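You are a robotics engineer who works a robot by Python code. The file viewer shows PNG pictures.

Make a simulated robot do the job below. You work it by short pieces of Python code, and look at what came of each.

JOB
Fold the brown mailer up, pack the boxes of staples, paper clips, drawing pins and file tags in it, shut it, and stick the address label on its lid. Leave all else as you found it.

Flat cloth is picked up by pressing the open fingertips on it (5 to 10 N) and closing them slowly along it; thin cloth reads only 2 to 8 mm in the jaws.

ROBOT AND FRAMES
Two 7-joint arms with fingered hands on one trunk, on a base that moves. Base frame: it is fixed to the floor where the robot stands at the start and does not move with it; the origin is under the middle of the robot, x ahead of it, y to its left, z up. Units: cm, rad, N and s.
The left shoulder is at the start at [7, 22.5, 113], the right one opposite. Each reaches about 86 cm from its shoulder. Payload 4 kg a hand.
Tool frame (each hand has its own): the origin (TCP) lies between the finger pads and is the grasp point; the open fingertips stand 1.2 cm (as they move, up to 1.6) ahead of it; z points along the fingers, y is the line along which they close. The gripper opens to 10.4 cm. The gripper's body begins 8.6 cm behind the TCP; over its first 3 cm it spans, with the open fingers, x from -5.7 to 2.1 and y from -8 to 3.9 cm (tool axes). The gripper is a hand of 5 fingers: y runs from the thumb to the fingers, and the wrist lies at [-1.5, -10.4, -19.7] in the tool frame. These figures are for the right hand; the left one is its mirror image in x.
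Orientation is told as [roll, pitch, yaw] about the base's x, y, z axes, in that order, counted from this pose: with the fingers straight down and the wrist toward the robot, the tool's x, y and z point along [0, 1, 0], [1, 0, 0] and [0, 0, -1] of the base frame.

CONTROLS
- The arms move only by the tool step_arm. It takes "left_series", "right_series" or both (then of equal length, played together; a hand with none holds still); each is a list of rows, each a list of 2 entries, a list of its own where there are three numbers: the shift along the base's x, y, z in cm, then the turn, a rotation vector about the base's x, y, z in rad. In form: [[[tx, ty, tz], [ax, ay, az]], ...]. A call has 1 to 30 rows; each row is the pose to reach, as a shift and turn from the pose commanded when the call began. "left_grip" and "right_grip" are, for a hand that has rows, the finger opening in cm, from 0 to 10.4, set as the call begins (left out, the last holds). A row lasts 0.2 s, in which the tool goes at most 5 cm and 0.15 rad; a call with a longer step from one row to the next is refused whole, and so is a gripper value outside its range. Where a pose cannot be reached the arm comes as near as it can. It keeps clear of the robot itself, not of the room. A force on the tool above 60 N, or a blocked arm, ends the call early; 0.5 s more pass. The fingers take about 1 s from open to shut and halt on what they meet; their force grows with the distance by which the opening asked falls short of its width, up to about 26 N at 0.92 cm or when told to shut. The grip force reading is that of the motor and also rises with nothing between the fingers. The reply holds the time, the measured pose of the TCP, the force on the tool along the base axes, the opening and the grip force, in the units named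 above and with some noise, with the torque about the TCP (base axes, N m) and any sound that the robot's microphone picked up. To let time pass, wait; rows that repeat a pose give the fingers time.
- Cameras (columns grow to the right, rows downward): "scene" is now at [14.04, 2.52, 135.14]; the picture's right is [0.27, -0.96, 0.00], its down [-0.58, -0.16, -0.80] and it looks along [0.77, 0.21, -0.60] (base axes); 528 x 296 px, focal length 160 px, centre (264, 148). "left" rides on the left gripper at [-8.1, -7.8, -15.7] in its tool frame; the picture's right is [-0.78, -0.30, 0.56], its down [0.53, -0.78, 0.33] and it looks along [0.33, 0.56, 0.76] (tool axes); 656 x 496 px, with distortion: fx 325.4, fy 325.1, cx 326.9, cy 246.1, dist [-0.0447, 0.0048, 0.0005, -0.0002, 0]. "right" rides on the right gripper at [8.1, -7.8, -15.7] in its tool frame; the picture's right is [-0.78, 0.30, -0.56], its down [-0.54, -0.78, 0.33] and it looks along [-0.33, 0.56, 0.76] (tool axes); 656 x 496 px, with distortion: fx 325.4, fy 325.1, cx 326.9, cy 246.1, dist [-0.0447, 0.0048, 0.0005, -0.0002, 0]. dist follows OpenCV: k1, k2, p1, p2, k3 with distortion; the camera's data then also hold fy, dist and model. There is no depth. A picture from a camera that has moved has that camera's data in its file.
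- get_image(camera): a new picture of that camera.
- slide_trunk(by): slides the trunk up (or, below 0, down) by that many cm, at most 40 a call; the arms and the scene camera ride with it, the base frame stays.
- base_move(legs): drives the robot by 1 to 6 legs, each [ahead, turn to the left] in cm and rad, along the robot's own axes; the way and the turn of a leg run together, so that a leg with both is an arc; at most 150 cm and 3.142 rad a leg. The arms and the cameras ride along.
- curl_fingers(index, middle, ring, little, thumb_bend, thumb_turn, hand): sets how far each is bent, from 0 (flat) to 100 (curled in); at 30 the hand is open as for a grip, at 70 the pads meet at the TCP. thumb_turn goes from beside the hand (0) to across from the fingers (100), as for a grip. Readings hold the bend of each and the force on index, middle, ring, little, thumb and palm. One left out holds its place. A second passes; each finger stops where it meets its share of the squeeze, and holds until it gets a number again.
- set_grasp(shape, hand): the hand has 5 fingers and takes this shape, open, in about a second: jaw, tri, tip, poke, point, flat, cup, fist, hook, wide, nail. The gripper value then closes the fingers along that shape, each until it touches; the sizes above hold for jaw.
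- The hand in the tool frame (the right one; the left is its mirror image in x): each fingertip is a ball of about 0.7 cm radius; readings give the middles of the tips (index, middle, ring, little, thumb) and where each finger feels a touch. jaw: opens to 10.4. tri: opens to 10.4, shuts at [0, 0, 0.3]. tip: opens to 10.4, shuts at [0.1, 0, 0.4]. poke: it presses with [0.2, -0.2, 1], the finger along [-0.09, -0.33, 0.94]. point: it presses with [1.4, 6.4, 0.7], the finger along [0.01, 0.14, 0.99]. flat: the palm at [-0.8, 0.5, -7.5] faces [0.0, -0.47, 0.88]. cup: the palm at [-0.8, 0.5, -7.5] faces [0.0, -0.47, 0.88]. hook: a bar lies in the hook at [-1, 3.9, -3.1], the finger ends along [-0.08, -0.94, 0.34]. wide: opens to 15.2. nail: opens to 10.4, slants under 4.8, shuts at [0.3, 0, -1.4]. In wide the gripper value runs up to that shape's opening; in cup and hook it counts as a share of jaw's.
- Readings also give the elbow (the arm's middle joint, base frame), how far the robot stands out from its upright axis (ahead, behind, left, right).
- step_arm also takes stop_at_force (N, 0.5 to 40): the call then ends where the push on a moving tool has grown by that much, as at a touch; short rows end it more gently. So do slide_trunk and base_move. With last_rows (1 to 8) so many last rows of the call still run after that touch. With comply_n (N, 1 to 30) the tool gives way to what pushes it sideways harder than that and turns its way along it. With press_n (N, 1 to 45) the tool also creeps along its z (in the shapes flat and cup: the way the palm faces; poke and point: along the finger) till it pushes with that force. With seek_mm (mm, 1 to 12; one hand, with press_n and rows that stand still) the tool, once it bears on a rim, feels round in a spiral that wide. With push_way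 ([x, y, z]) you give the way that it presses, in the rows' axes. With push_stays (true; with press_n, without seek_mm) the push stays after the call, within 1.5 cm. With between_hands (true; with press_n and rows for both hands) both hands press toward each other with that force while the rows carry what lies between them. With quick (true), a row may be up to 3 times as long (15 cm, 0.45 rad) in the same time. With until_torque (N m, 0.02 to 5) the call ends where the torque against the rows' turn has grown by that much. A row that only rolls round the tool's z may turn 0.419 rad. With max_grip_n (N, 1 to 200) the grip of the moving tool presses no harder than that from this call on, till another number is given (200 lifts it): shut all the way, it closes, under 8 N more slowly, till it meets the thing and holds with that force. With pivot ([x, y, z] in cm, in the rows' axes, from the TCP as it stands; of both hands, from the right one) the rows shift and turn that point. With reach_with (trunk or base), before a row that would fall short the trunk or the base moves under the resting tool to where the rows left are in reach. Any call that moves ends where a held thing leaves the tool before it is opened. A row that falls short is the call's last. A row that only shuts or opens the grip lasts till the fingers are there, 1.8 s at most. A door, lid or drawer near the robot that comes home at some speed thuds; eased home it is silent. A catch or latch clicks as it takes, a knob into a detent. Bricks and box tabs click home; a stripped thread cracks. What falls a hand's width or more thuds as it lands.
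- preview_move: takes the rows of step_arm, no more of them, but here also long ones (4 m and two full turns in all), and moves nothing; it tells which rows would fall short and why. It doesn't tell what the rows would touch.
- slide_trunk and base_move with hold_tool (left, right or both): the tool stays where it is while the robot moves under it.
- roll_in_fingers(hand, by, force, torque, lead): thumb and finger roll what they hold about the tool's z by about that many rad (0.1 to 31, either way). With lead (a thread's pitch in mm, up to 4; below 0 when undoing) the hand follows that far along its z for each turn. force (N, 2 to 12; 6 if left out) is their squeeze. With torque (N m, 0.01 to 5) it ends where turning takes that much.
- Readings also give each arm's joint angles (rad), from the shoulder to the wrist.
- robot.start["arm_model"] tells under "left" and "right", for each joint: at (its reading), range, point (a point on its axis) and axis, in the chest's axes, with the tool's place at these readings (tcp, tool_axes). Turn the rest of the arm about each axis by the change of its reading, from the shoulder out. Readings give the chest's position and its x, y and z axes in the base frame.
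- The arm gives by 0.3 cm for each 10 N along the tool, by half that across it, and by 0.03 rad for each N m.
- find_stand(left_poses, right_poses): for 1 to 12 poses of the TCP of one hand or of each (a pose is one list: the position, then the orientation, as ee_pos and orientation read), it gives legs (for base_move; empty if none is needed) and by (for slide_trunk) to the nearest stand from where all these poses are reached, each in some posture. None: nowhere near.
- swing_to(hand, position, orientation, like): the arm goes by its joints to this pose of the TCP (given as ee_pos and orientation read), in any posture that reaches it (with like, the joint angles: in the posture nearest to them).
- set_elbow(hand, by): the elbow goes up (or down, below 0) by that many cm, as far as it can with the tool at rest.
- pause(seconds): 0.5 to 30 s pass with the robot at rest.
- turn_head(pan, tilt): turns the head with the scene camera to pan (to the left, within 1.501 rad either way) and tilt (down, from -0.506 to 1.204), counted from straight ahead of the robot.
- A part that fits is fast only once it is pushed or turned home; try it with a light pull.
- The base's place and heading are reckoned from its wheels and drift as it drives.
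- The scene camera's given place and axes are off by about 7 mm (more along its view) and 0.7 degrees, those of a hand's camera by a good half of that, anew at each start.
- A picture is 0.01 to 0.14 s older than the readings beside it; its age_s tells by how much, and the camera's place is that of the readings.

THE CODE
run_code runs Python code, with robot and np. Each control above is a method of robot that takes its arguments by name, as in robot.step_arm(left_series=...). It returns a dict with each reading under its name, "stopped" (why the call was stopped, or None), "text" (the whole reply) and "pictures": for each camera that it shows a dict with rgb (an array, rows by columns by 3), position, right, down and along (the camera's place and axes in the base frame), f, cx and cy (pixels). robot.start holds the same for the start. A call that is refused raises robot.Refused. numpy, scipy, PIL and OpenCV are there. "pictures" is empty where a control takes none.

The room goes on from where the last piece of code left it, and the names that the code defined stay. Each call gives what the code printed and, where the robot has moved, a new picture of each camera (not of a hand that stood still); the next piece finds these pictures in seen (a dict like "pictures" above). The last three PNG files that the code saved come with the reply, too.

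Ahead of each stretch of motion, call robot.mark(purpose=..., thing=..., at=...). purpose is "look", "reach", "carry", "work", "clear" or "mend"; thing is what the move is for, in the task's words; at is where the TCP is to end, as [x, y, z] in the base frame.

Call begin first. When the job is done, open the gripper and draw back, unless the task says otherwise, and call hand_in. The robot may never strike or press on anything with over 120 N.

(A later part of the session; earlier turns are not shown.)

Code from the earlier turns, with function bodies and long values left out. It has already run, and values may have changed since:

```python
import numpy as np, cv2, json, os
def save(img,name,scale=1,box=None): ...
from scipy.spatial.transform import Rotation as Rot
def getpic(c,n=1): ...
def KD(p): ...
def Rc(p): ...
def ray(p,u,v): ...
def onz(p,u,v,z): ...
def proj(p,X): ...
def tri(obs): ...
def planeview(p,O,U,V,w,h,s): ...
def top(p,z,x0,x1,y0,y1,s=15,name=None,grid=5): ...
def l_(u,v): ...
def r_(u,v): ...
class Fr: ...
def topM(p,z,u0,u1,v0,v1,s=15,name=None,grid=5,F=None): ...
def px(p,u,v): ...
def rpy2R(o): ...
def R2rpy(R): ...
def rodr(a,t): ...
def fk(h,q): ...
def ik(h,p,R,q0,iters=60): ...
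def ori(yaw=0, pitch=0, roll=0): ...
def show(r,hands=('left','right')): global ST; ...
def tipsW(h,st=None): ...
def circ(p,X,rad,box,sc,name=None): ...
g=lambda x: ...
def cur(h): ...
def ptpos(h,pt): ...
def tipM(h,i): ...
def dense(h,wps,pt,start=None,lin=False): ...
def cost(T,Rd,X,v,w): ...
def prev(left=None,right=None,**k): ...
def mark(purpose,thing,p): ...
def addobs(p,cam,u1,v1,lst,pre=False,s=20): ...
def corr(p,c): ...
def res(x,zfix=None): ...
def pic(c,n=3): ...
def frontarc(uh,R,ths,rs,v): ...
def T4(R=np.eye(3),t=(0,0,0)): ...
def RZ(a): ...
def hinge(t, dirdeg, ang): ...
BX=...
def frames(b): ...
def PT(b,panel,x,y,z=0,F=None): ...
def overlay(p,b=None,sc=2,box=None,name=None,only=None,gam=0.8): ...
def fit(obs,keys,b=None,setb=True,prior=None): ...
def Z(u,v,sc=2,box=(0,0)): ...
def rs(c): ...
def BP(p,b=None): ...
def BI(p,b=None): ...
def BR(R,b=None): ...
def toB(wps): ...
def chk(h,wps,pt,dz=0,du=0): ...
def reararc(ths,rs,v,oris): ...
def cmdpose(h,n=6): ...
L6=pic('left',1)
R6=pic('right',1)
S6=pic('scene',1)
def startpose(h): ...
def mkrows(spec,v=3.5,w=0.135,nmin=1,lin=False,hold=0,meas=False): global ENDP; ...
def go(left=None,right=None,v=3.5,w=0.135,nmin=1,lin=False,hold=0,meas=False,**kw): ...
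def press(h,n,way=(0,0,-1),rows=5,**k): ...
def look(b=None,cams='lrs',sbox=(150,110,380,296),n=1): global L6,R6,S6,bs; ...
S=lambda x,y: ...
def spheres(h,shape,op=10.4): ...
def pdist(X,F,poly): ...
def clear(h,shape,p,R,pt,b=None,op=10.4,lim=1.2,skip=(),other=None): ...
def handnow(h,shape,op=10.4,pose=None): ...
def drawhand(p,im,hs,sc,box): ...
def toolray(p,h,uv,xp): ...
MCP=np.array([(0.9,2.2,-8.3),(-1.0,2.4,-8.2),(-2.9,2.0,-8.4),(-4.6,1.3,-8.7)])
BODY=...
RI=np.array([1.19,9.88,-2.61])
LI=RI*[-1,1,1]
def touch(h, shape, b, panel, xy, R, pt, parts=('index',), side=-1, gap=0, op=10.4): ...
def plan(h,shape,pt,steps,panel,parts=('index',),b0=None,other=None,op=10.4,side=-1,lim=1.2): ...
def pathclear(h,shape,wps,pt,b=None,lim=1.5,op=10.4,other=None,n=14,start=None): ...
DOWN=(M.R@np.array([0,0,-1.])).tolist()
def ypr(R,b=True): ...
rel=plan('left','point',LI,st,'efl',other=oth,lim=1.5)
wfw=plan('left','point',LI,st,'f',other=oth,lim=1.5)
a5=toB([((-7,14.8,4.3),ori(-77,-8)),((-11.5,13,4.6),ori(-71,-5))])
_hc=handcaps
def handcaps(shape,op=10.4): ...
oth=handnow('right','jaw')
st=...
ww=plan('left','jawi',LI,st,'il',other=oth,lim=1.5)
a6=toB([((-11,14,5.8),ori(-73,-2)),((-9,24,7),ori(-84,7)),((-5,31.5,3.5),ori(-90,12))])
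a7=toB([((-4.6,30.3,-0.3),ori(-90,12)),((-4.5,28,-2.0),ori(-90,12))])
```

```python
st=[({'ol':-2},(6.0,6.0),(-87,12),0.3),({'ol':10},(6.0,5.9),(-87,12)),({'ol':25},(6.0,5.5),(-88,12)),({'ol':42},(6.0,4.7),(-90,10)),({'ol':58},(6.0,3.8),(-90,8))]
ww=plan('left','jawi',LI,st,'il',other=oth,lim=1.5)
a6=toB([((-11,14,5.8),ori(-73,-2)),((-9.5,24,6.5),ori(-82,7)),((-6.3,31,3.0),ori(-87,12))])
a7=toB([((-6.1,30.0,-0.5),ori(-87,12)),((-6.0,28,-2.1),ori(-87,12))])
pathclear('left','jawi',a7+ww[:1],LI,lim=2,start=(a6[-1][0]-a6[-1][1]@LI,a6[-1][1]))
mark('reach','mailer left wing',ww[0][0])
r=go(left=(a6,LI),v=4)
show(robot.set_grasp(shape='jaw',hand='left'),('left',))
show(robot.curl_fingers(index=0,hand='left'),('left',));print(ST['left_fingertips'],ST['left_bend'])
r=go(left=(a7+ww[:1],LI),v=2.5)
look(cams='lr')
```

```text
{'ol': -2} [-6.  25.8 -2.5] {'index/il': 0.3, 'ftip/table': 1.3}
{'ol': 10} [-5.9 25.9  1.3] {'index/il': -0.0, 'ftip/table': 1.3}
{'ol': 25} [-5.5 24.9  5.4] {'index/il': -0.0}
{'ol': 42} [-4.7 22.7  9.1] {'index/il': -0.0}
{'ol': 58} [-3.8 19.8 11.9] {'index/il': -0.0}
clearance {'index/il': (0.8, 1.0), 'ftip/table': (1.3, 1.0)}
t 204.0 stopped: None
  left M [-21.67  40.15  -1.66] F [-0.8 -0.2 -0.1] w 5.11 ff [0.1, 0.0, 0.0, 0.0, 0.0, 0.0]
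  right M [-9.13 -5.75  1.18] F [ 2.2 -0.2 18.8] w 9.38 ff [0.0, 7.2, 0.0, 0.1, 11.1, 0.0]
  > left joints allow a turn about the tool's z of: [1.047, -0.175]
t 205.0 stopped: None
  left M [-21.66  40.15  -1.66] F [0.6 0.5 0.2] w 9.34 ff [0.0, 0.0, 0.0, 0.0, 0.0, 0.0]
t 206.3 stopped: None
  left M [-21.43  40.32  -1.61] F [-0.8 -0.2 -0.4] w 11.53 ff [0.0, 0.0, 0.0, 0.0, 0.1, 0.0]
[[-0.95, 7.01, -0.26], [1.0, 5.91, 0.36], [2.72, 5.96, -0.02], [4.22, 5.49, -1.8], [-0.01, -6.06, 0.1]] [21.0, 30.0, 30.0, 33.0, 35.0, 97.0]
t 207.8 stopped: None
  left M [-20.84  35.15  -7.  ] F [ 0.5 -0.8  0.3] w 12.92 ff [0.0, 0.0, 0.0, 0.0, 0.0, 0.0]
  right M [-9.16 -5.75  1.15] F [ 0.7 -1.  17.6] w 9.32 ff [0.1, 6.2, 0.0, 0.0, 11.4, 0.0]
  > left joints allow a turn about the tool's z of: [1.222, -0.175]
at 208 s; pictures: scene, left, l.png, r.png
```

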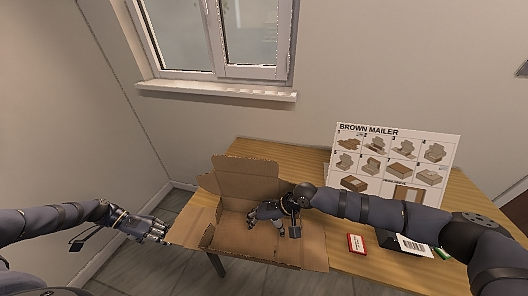

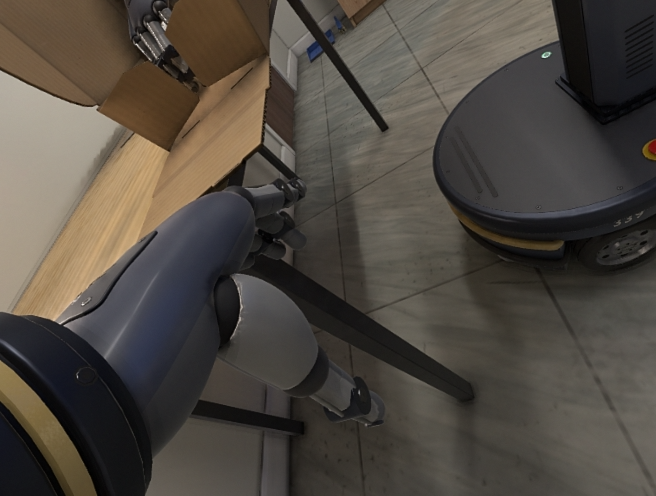

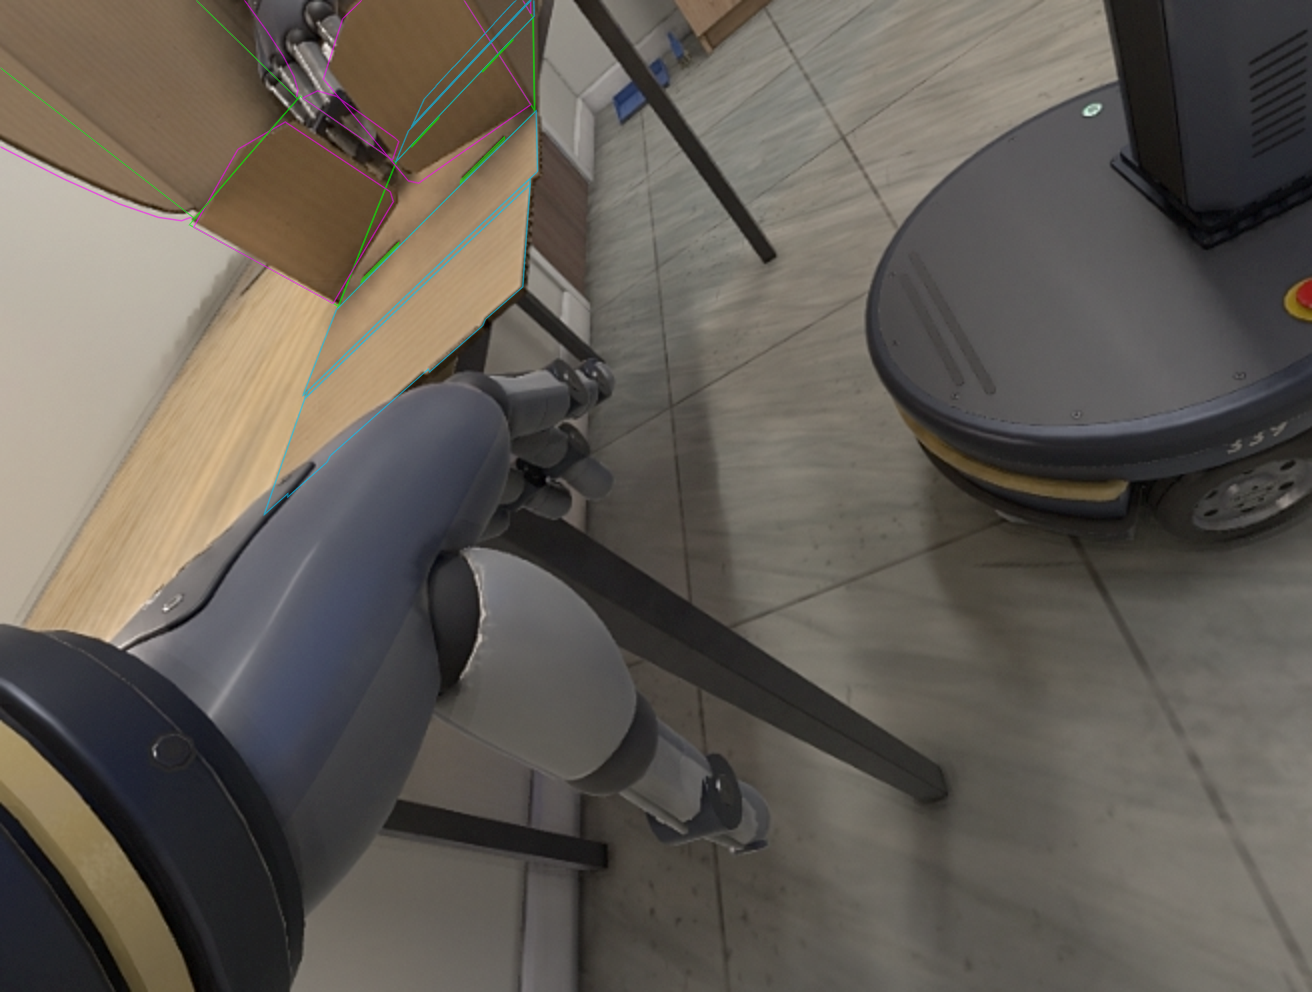

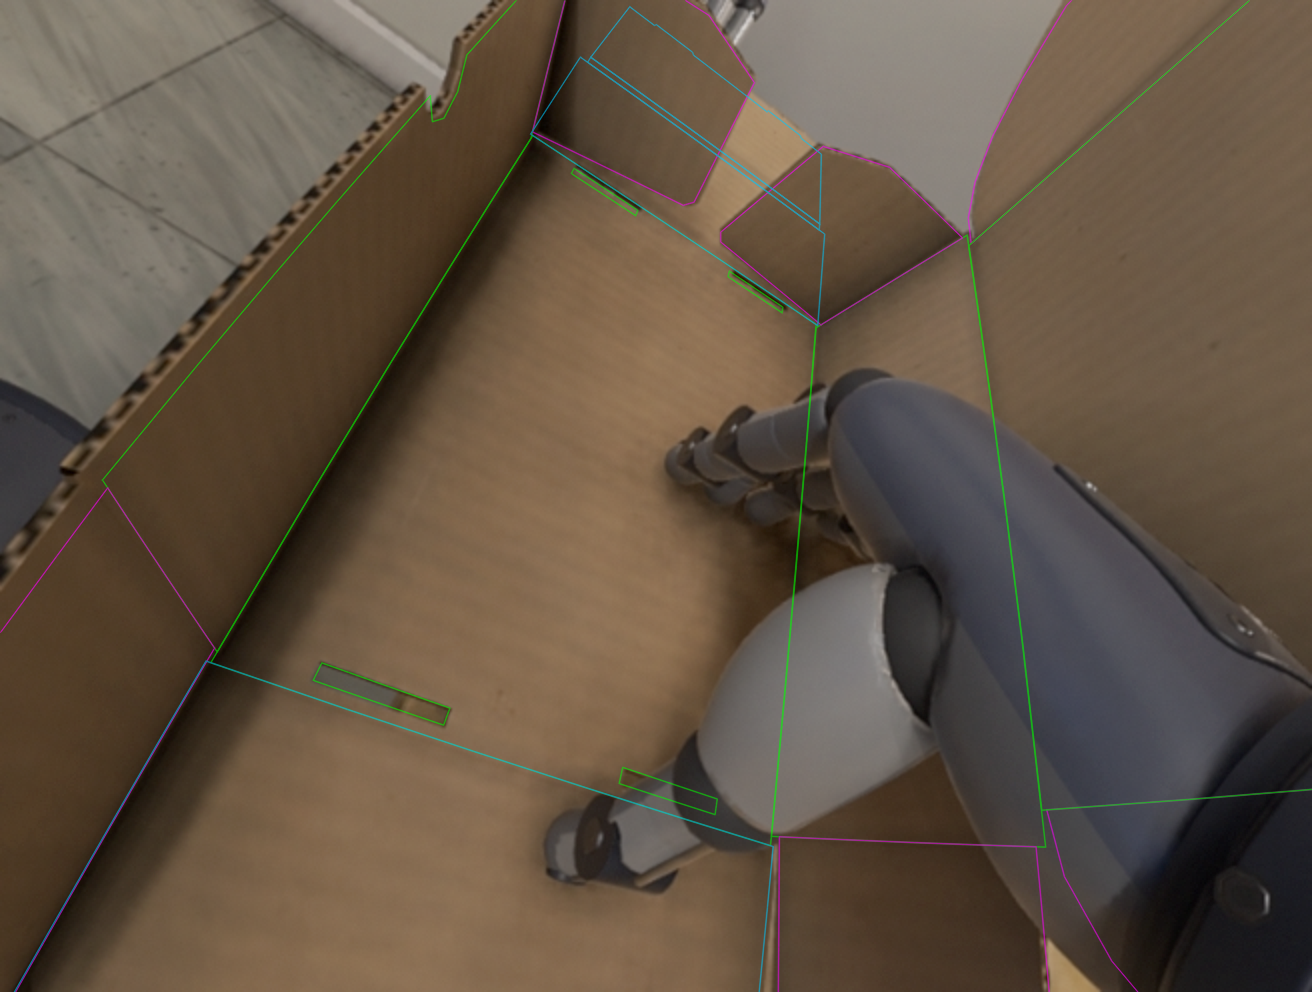

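```python
pv=np.array([-0.4,0,0.3]);p0=ptpos('right',pv)
R1=Rot.from_rotvec(np.radians(2.2)*BR(np.eye(3))[:,1]).as_matrix()@cur('right')[1];print(ypr(cur('right')[1]),ypr(R1))
mark('work','mailer lid (prop it upright)',p0)
r=go(right=([(p0,R1)],pv),v=2,w=0.03,meas=True,press_n=18,push_way=DOWN,push_stays=True)
print(ST['left_fingertips'][0],ST['left_bend'],BI(tipM('left',0)))
look(cams='rs')
```

```text
[84.9  2.1  4.6] [84.8  1.9  6.8]
t 209.0 stopped: None
  left M [-20.8   35.12  -7.04] F [-0.1  0.8 -0.1] w 13.9 ff [0.1, 0.0, 0.0, 0.0, 0.0, 0.0]
  right M [-9.09 -5.76  1.21] F [ 1.  -2.  18.1] w 9.41 ff [0.0, 8.5, 0.1, 0.1, 10.0, 0.0]
  > right joints allow a turn about the tool's z of: [3.142, -2.094]
[-1.1, 9.21, -1.97] [3.0, 30.0, 30.0, 33.0, 21.0, 97.0] [-6.045 26.216 -3.165]
at 209 s; pictures: scene, left, r.png, s.png
```

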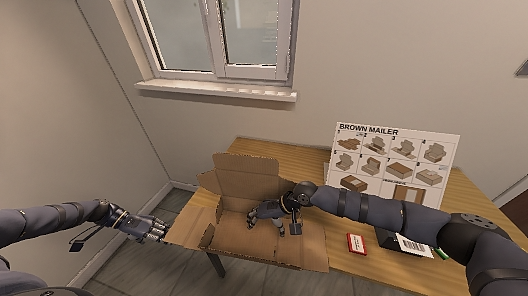

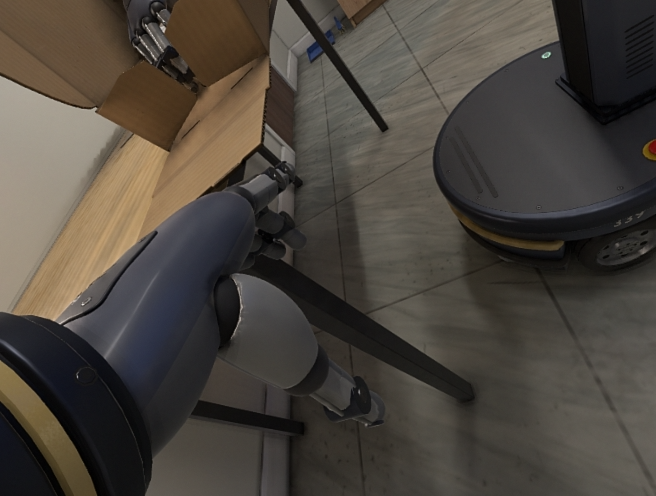

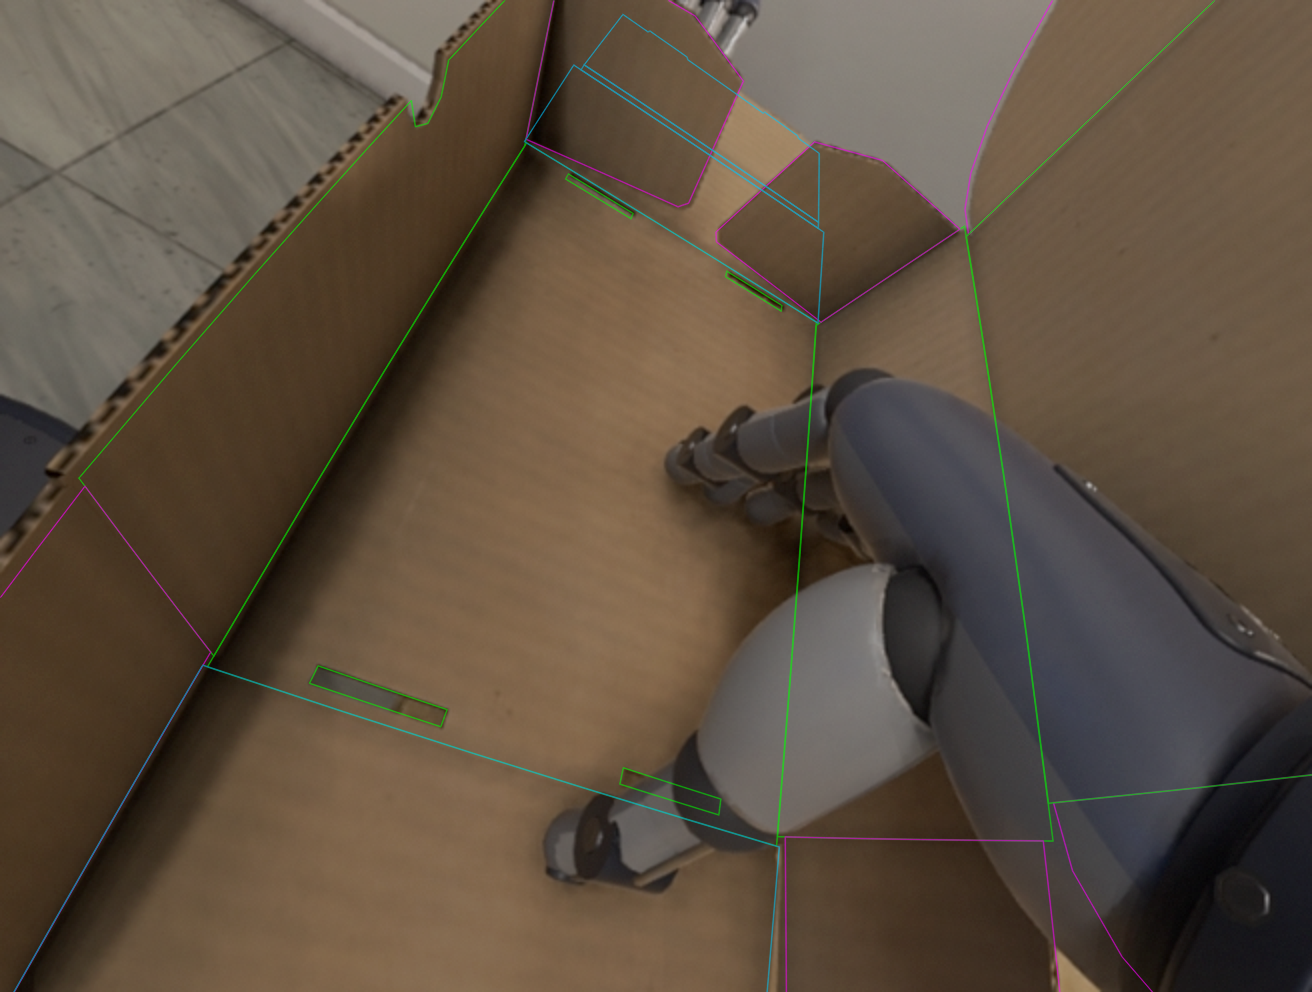

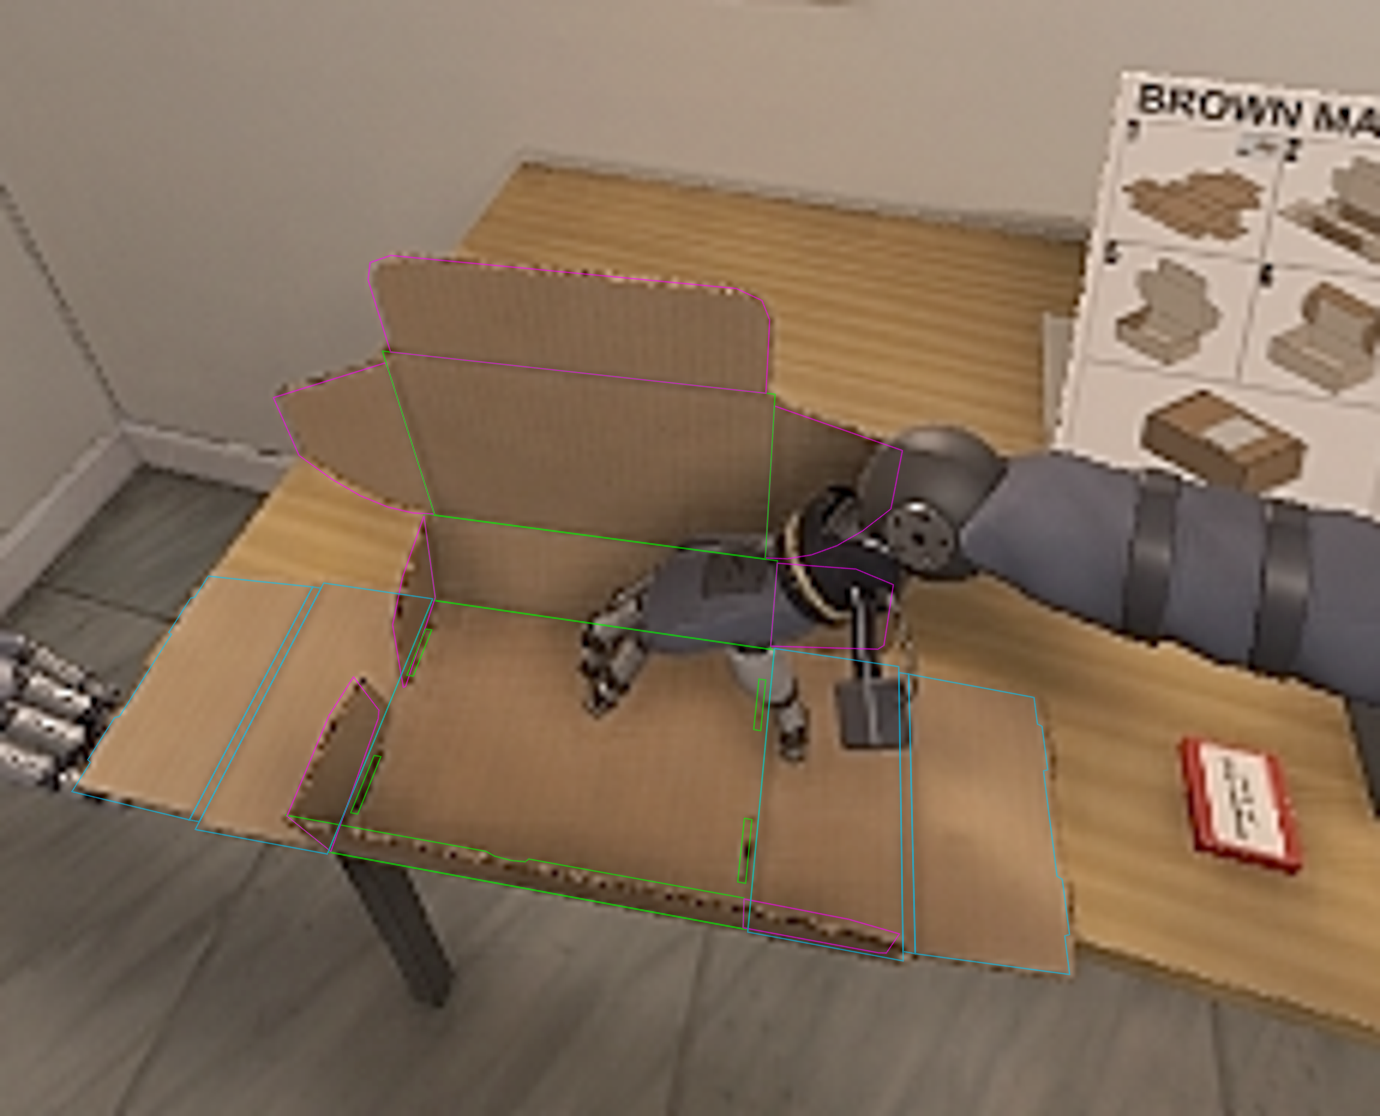

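```python
BX.update(f=78.5)
mark('work','mailer left wing',ww[-1][0])
r=go(left=(ww[1:],LI),v=1.8)
BX.update(ol=58)
look()
print(BI(tipM('left',0)),BI(PT(BX,'dl',6.7,-6.6)).round(2))
```

```text
t 211.9 stopped: None
  left M [-17.39  29.79   7.86] F [-1.   1.3 -0.1] w 15.0 ff [0.9, 0.1, 0.0, 0.1, 0.0, 0.0]
  right M [-9.09 -5.74  1.21] F [ 1.9 -1.7 18.7] w 9.38 ff [0.0, 8.3, 0.0, 0.0, 10.1, 0.0]
  > left joints allow a turn about the tool's z of: [1.92, -2.094]
[-4.227 19.606 12.261] [ 7.27 17.02 14.14]
at 212 s; pictures: scene, left, l.png, r.png, s.png
```

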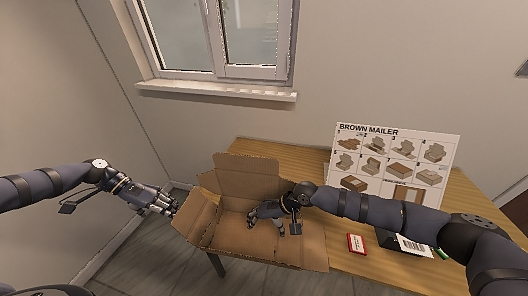

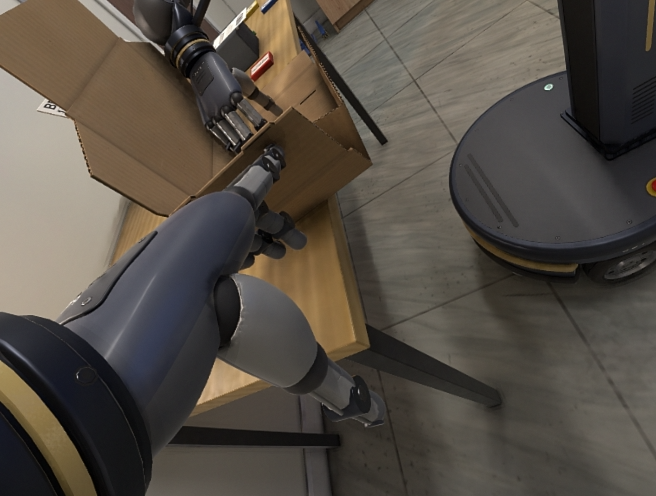

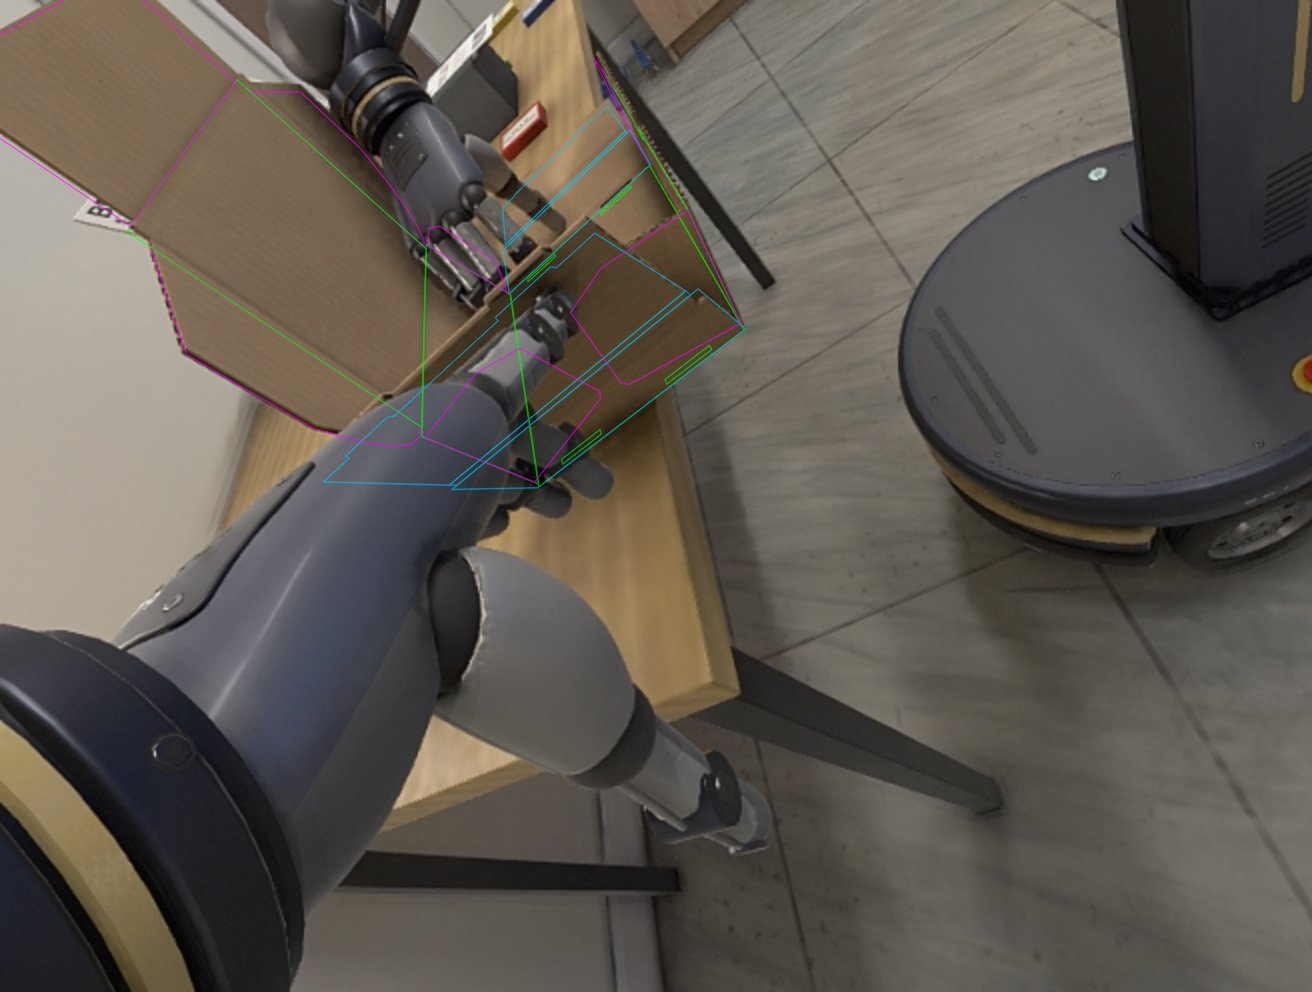

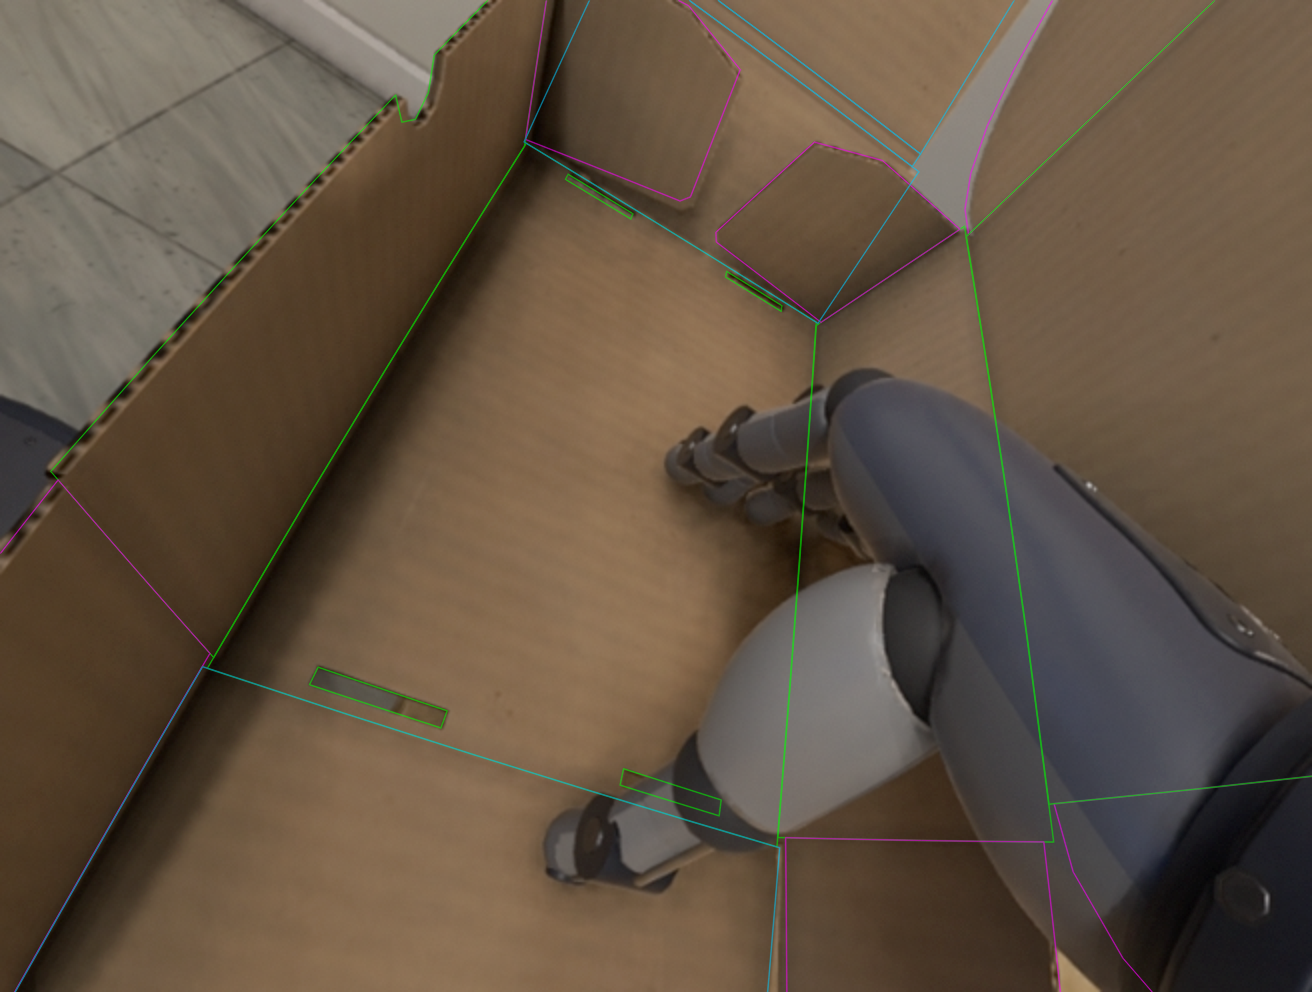

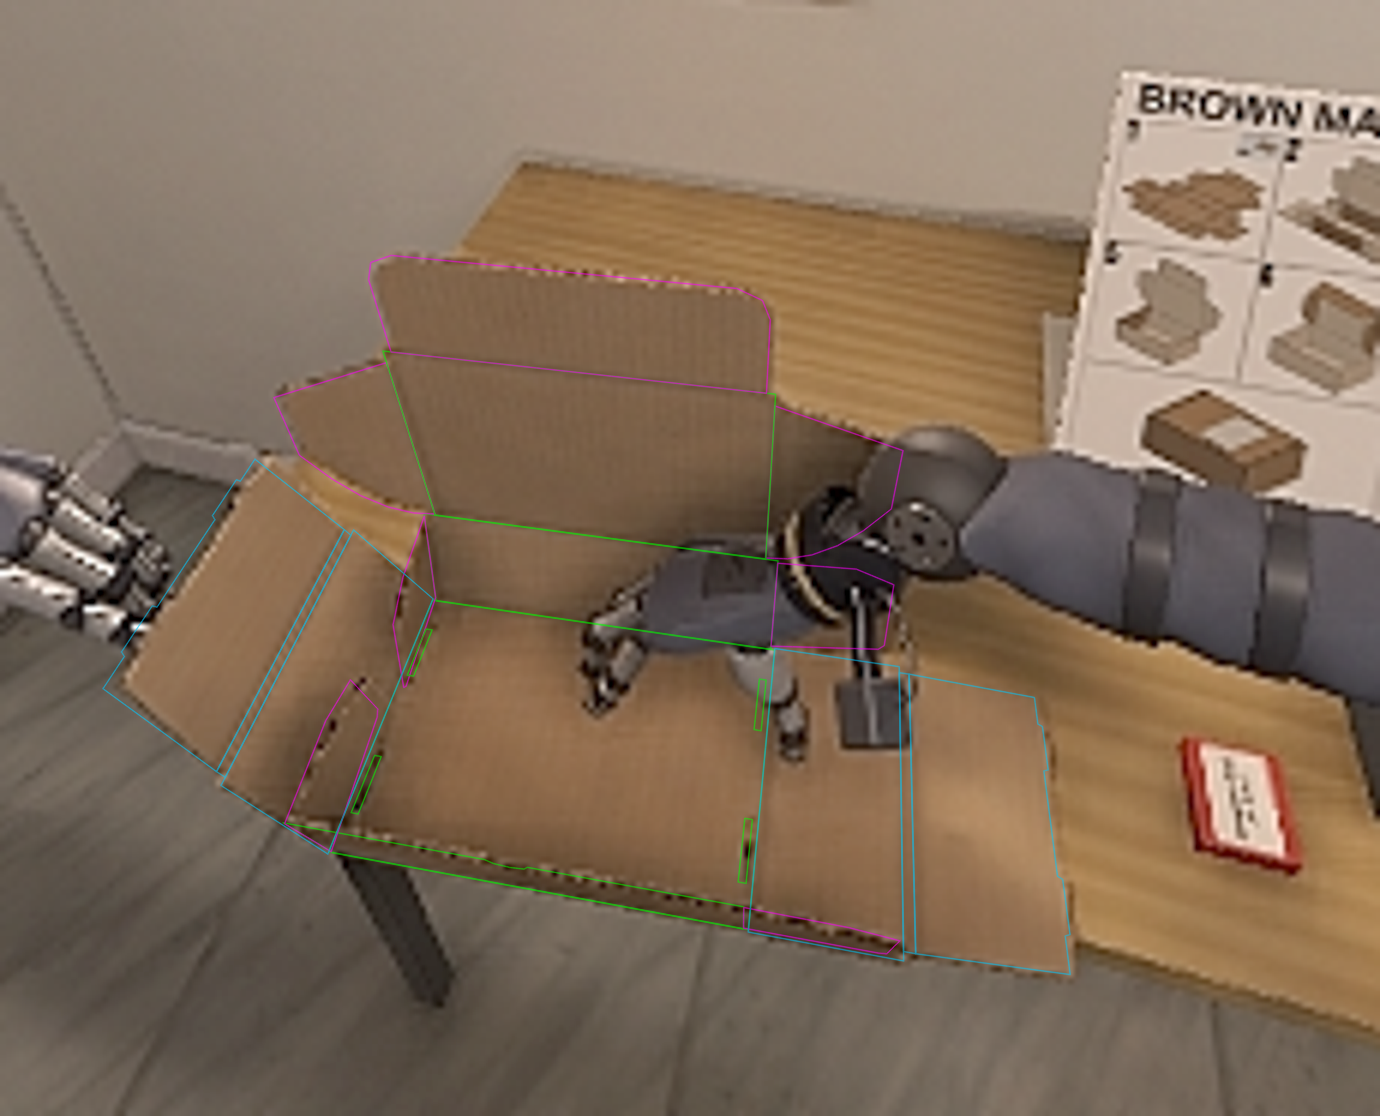

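```python
fit([(L6,'il',(7.5,7.03),Z(588,218)),(L6,'ol',(7.8,7.75),Z(702,296)),(S6,'il',(7.5,7.03),S(123,690)),(R6,'ol',(7.8,-7.75),Z(912,170))],['ol','sl'])
b=BX['sl']
st=[({'ol':68,'sl':b+2},(6.0,3.3),(-90,8)),({'ol':80,'sl':b+4},(6.0,2.9),(-90,6)),({'ol':88,'sl':b+8},(6.0,2.6),(-90,5))]
w2=plan('left','jawi',LI,st,'il',other=oth,lim=1.5)
r=go(left=(w2,LI),v=1.0,stop_at_force=3)
BX.update(ol=86,sl=b+10)
look()
print(BI(tipM('left',0)))
```

```text
{'ol': 54.76, 'sl': 10.84} res [1.1 0.7 2.  1.1]
{'ol': 68, 'sl': 12.84445994997252} [-3.3 16.2 13.7] {'index/il': -0.0}
{'ol': 80, 'sl': 14.84445994997252} [-2.9 13.  14.4] {'index/il': -0.0}
{'ol': 88, 'sl': 18.84445994997252} [-2.6 10.6 14.4] {'index/il': -0.0}
t 218.7 stopped: None
  left M [-15.25  21.04  11.02] F [-0.9  1.7  0. ] w 14.65 ff [0.6, 0.0, 0.1, 0.0, 0.1, 0.1]
  right M [-9.13 -5.74  1.19] F [ 2.3 -1.8 17.7] w 9.35 ff [0.1, 7.7, 0.1, 0.1, 10.4, 0.0]
  > left joints allow a turn about the tool's z of: [2.269, -0.873]
[-2.679 10.67  14.622]
at 219 s; pictures: scene, left, l.png, r.png, s.png
```

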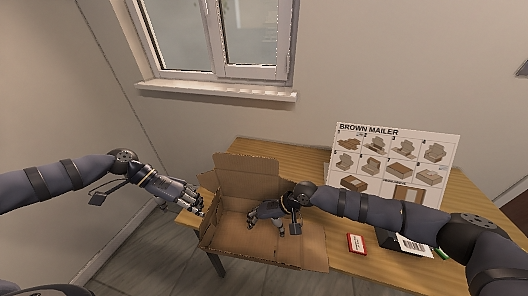

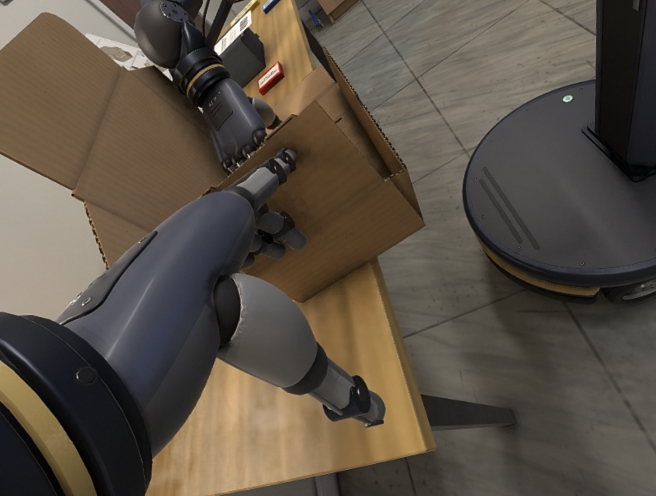

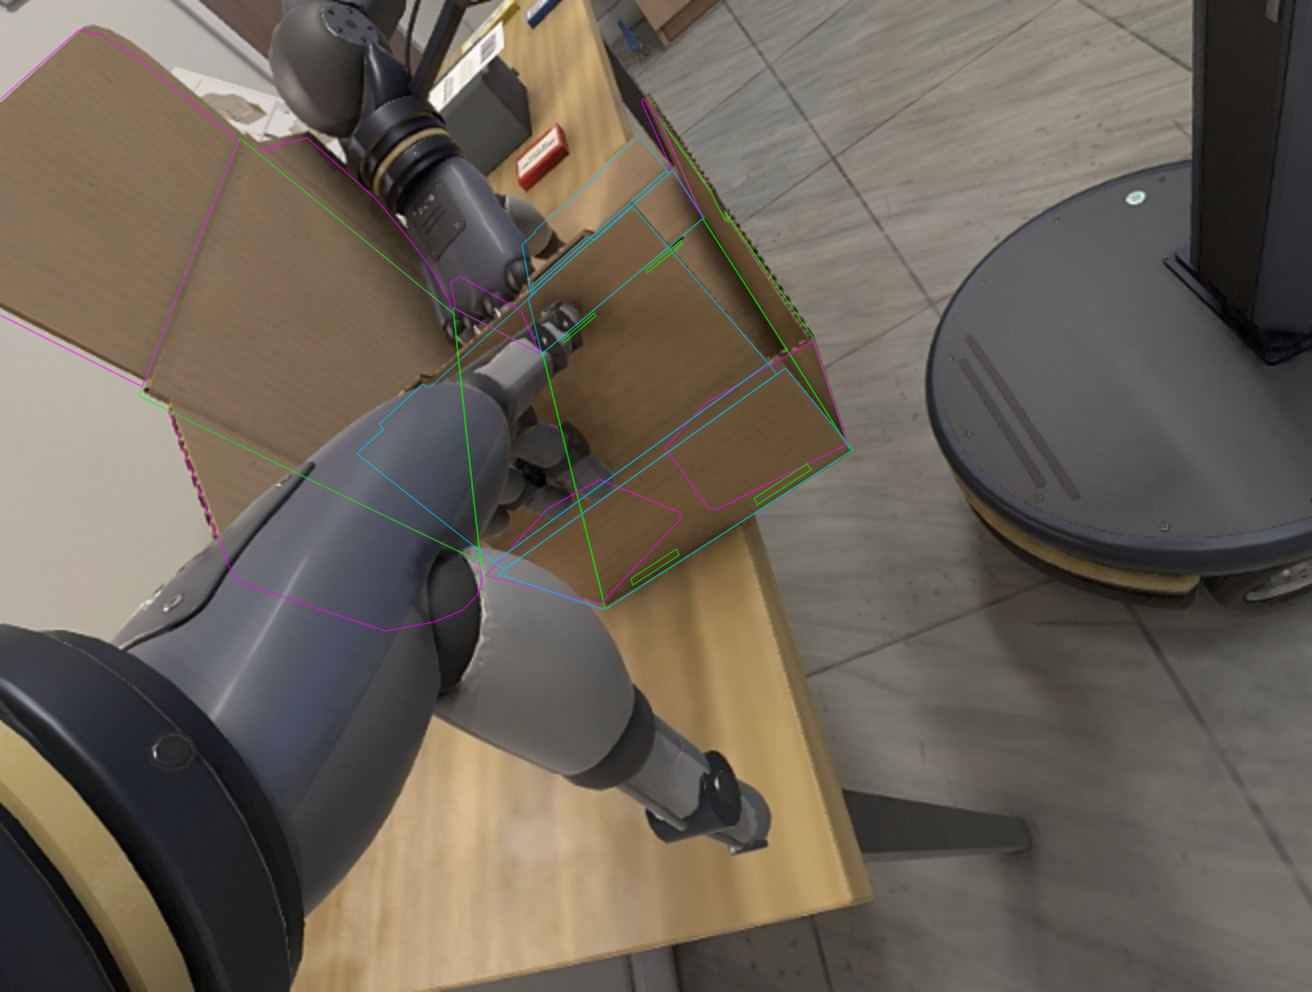

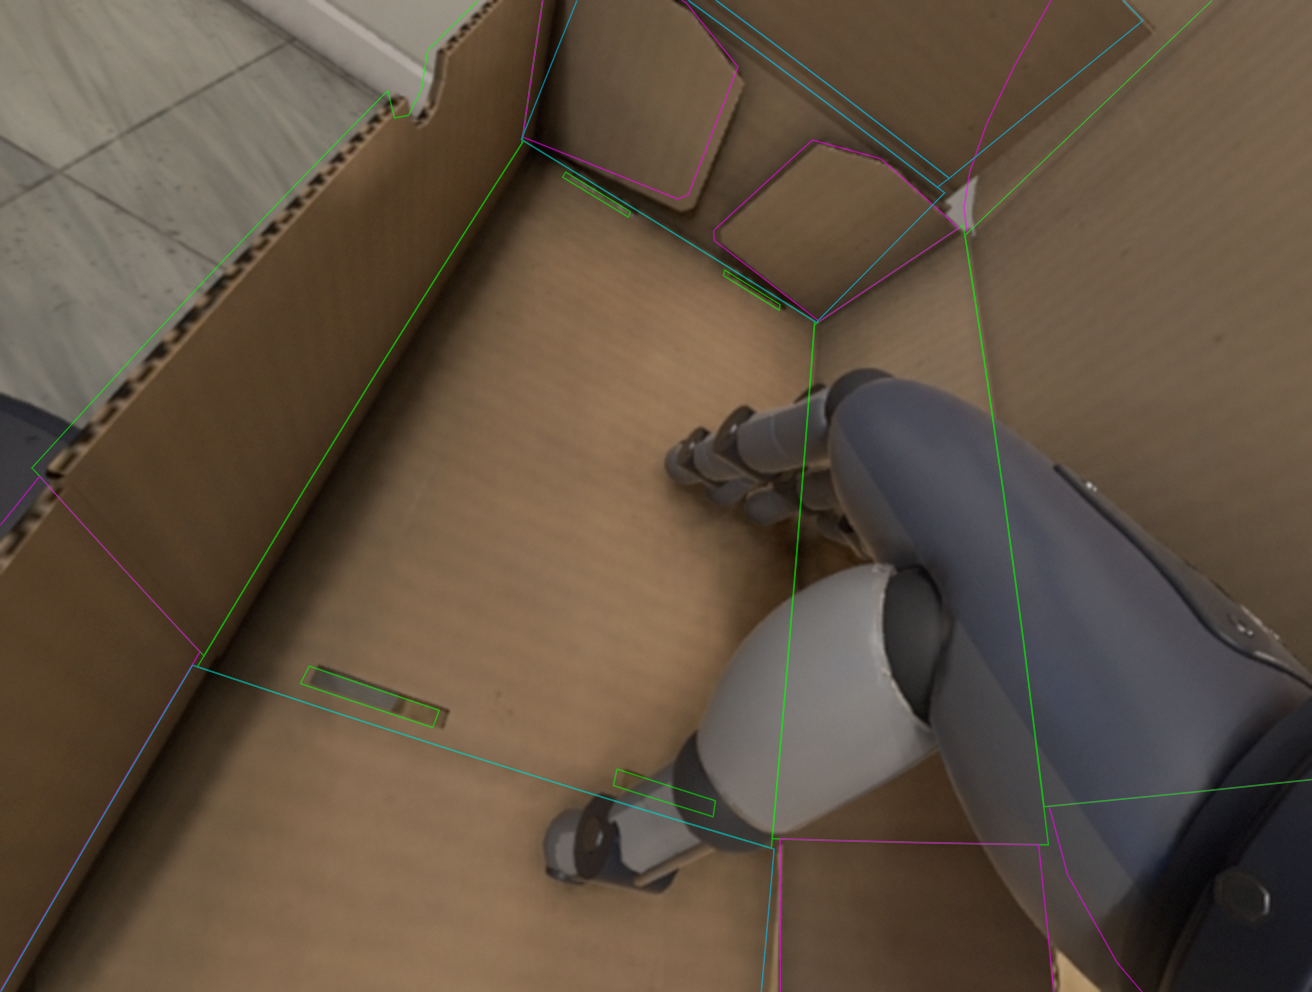

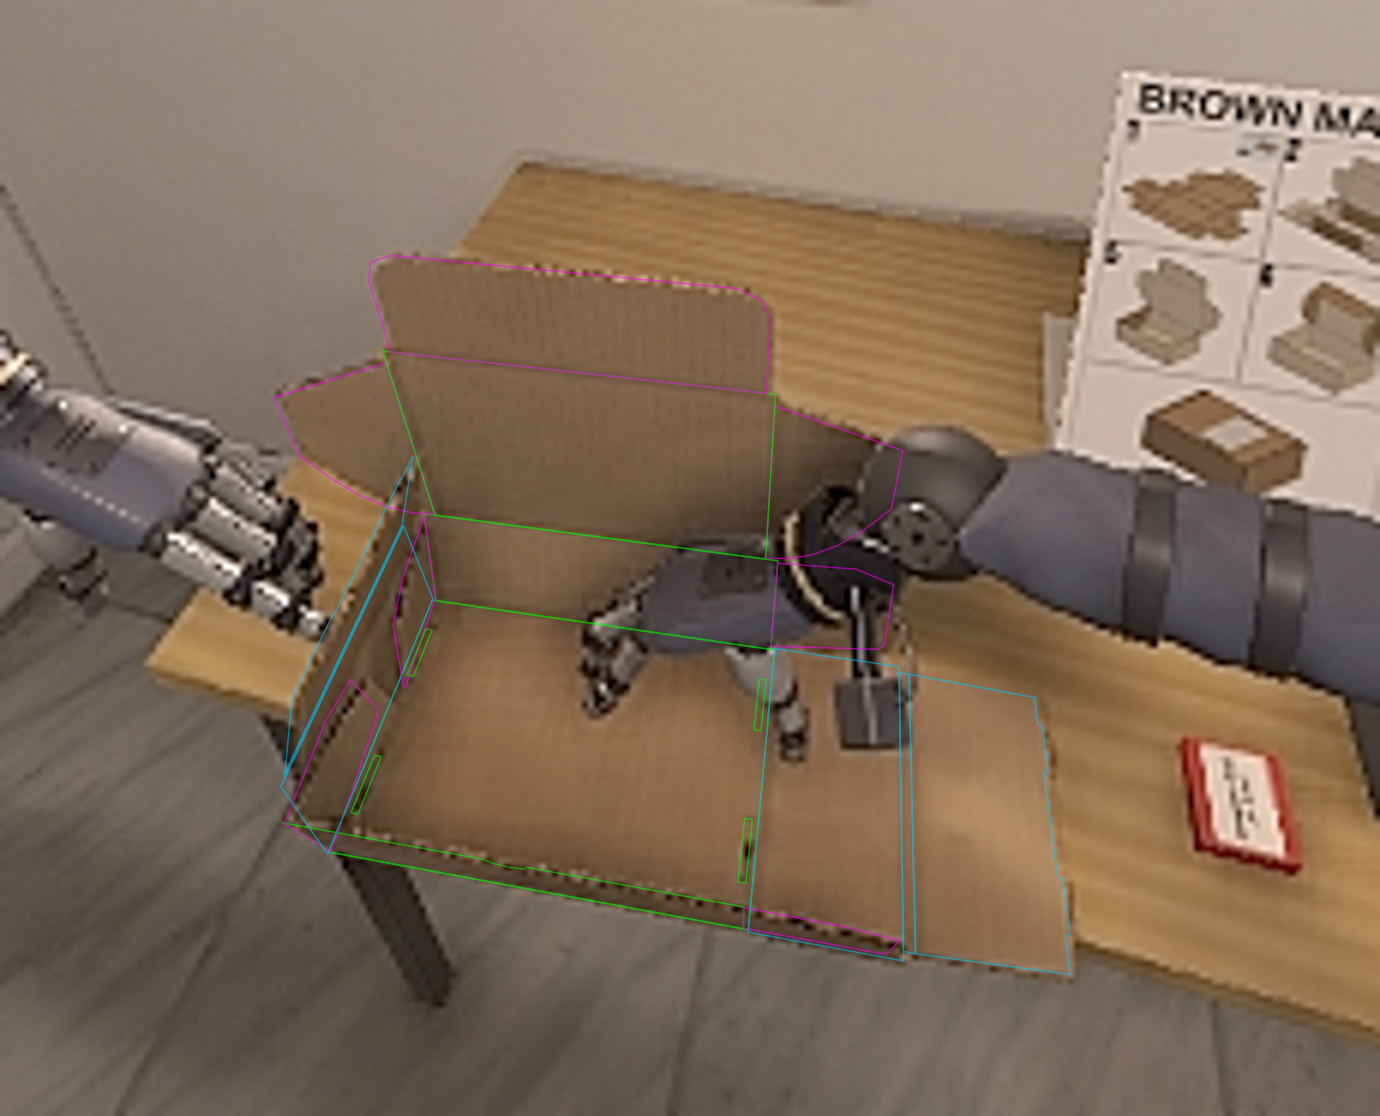

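```python
J6=np.array([0.25,3.7,0.4])
def B_(beta,ol=89): return {'ol':ol,'sl':beta/2,'il':beta/2}
st=[(B_(24,86),(5.2,2.0),(-90,12)),(B_(50),(5.4,1.7),(-90,10)),(B_(75),(5.4,1.5),(-90,8)),(B_(100),(5.3,1.3),(-90,5)),(B_(120),(5.2,1.2),(-90,2)),(B_(138),(5.1,1.2),(-90,0))]
w3=plan('left','jaw',J6,st,'il',parts=('ftip','fing'),other=oth,lim=1.6,op=6.0)
chk('left',w3,J6)
for w_ in w3: print(BI(w_[0]-w_[1]@J6).round(1))
print(BI(cur('left')[0]))
for k in ('ol','sl','il'): pass
print([ (be,BI(PT({**BX,**B_(be)},'il',7.75,0)).round(1)) for be in (75,100,120)], 'right hand max v',max(BI(x)[1]+r_ for x,r_ in zip(*oth)).round(1))
```

```text
{'ol': 86, 'sl': 12.0, 'il': 12.0} [-2.  10.9 13.6] {'ftip/il': -0.0}
{'ol': 89, 'sl': 25.0, 'il': 25.0} [-1.7  7.8 12.6] {'ftip/il': -0.0}
{'ol': 89, 'sl': 37.5, 'il': 37.5} [-1.5  6.3 10.6] {'ftip/il': -0.0}
{'ol': 89, 'sl': 50.0, 'il': 50.0} [-1.3  5.8  8.2] {'ftip/il': -0.0, 'ttip/ol': 0.8, 'ttip/sl': 0.8, 'ttip/efl': 1.2, 'ttip/il': 1.3}
{'ol': 89, 'sl': 60.0, 'il': 60.0} [-1.2  6.1  6.4] {'ftip/il': -0.0, 'ttip/ol': 1.2, 'ttip/sl': 1.4, 'ttip/efl': 1.6}
{'ol': 89, 'sl': 69.0, 'il': 69.0} [-1.2  7.   4.9] {'ftip/il': -0.0}
['d37 m0.47', 'd35 m0.41', 'd35 m0.39', 'd35 m0.39', 'd35 m0.40', 'd35 m0.41']
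[-2.3 14.6 13.2]
[-2.  11.5 12.3]
[-1.8 10.  10.5]
[-1.6  9.5  8.3]
[-1.5  9.8  6.6]
[-1.5 10.7  5.3]
[-1.421 20.256 11.021]
[(75, array([-0. ,  3.8, 10.5])), (100, array([-0. ,  3.5,  7.1])), (120, array([-0. ,  4.3,  4.4]))] right hand max v -0.4
at 219 s; pictures: none, as the robot has not moved
```

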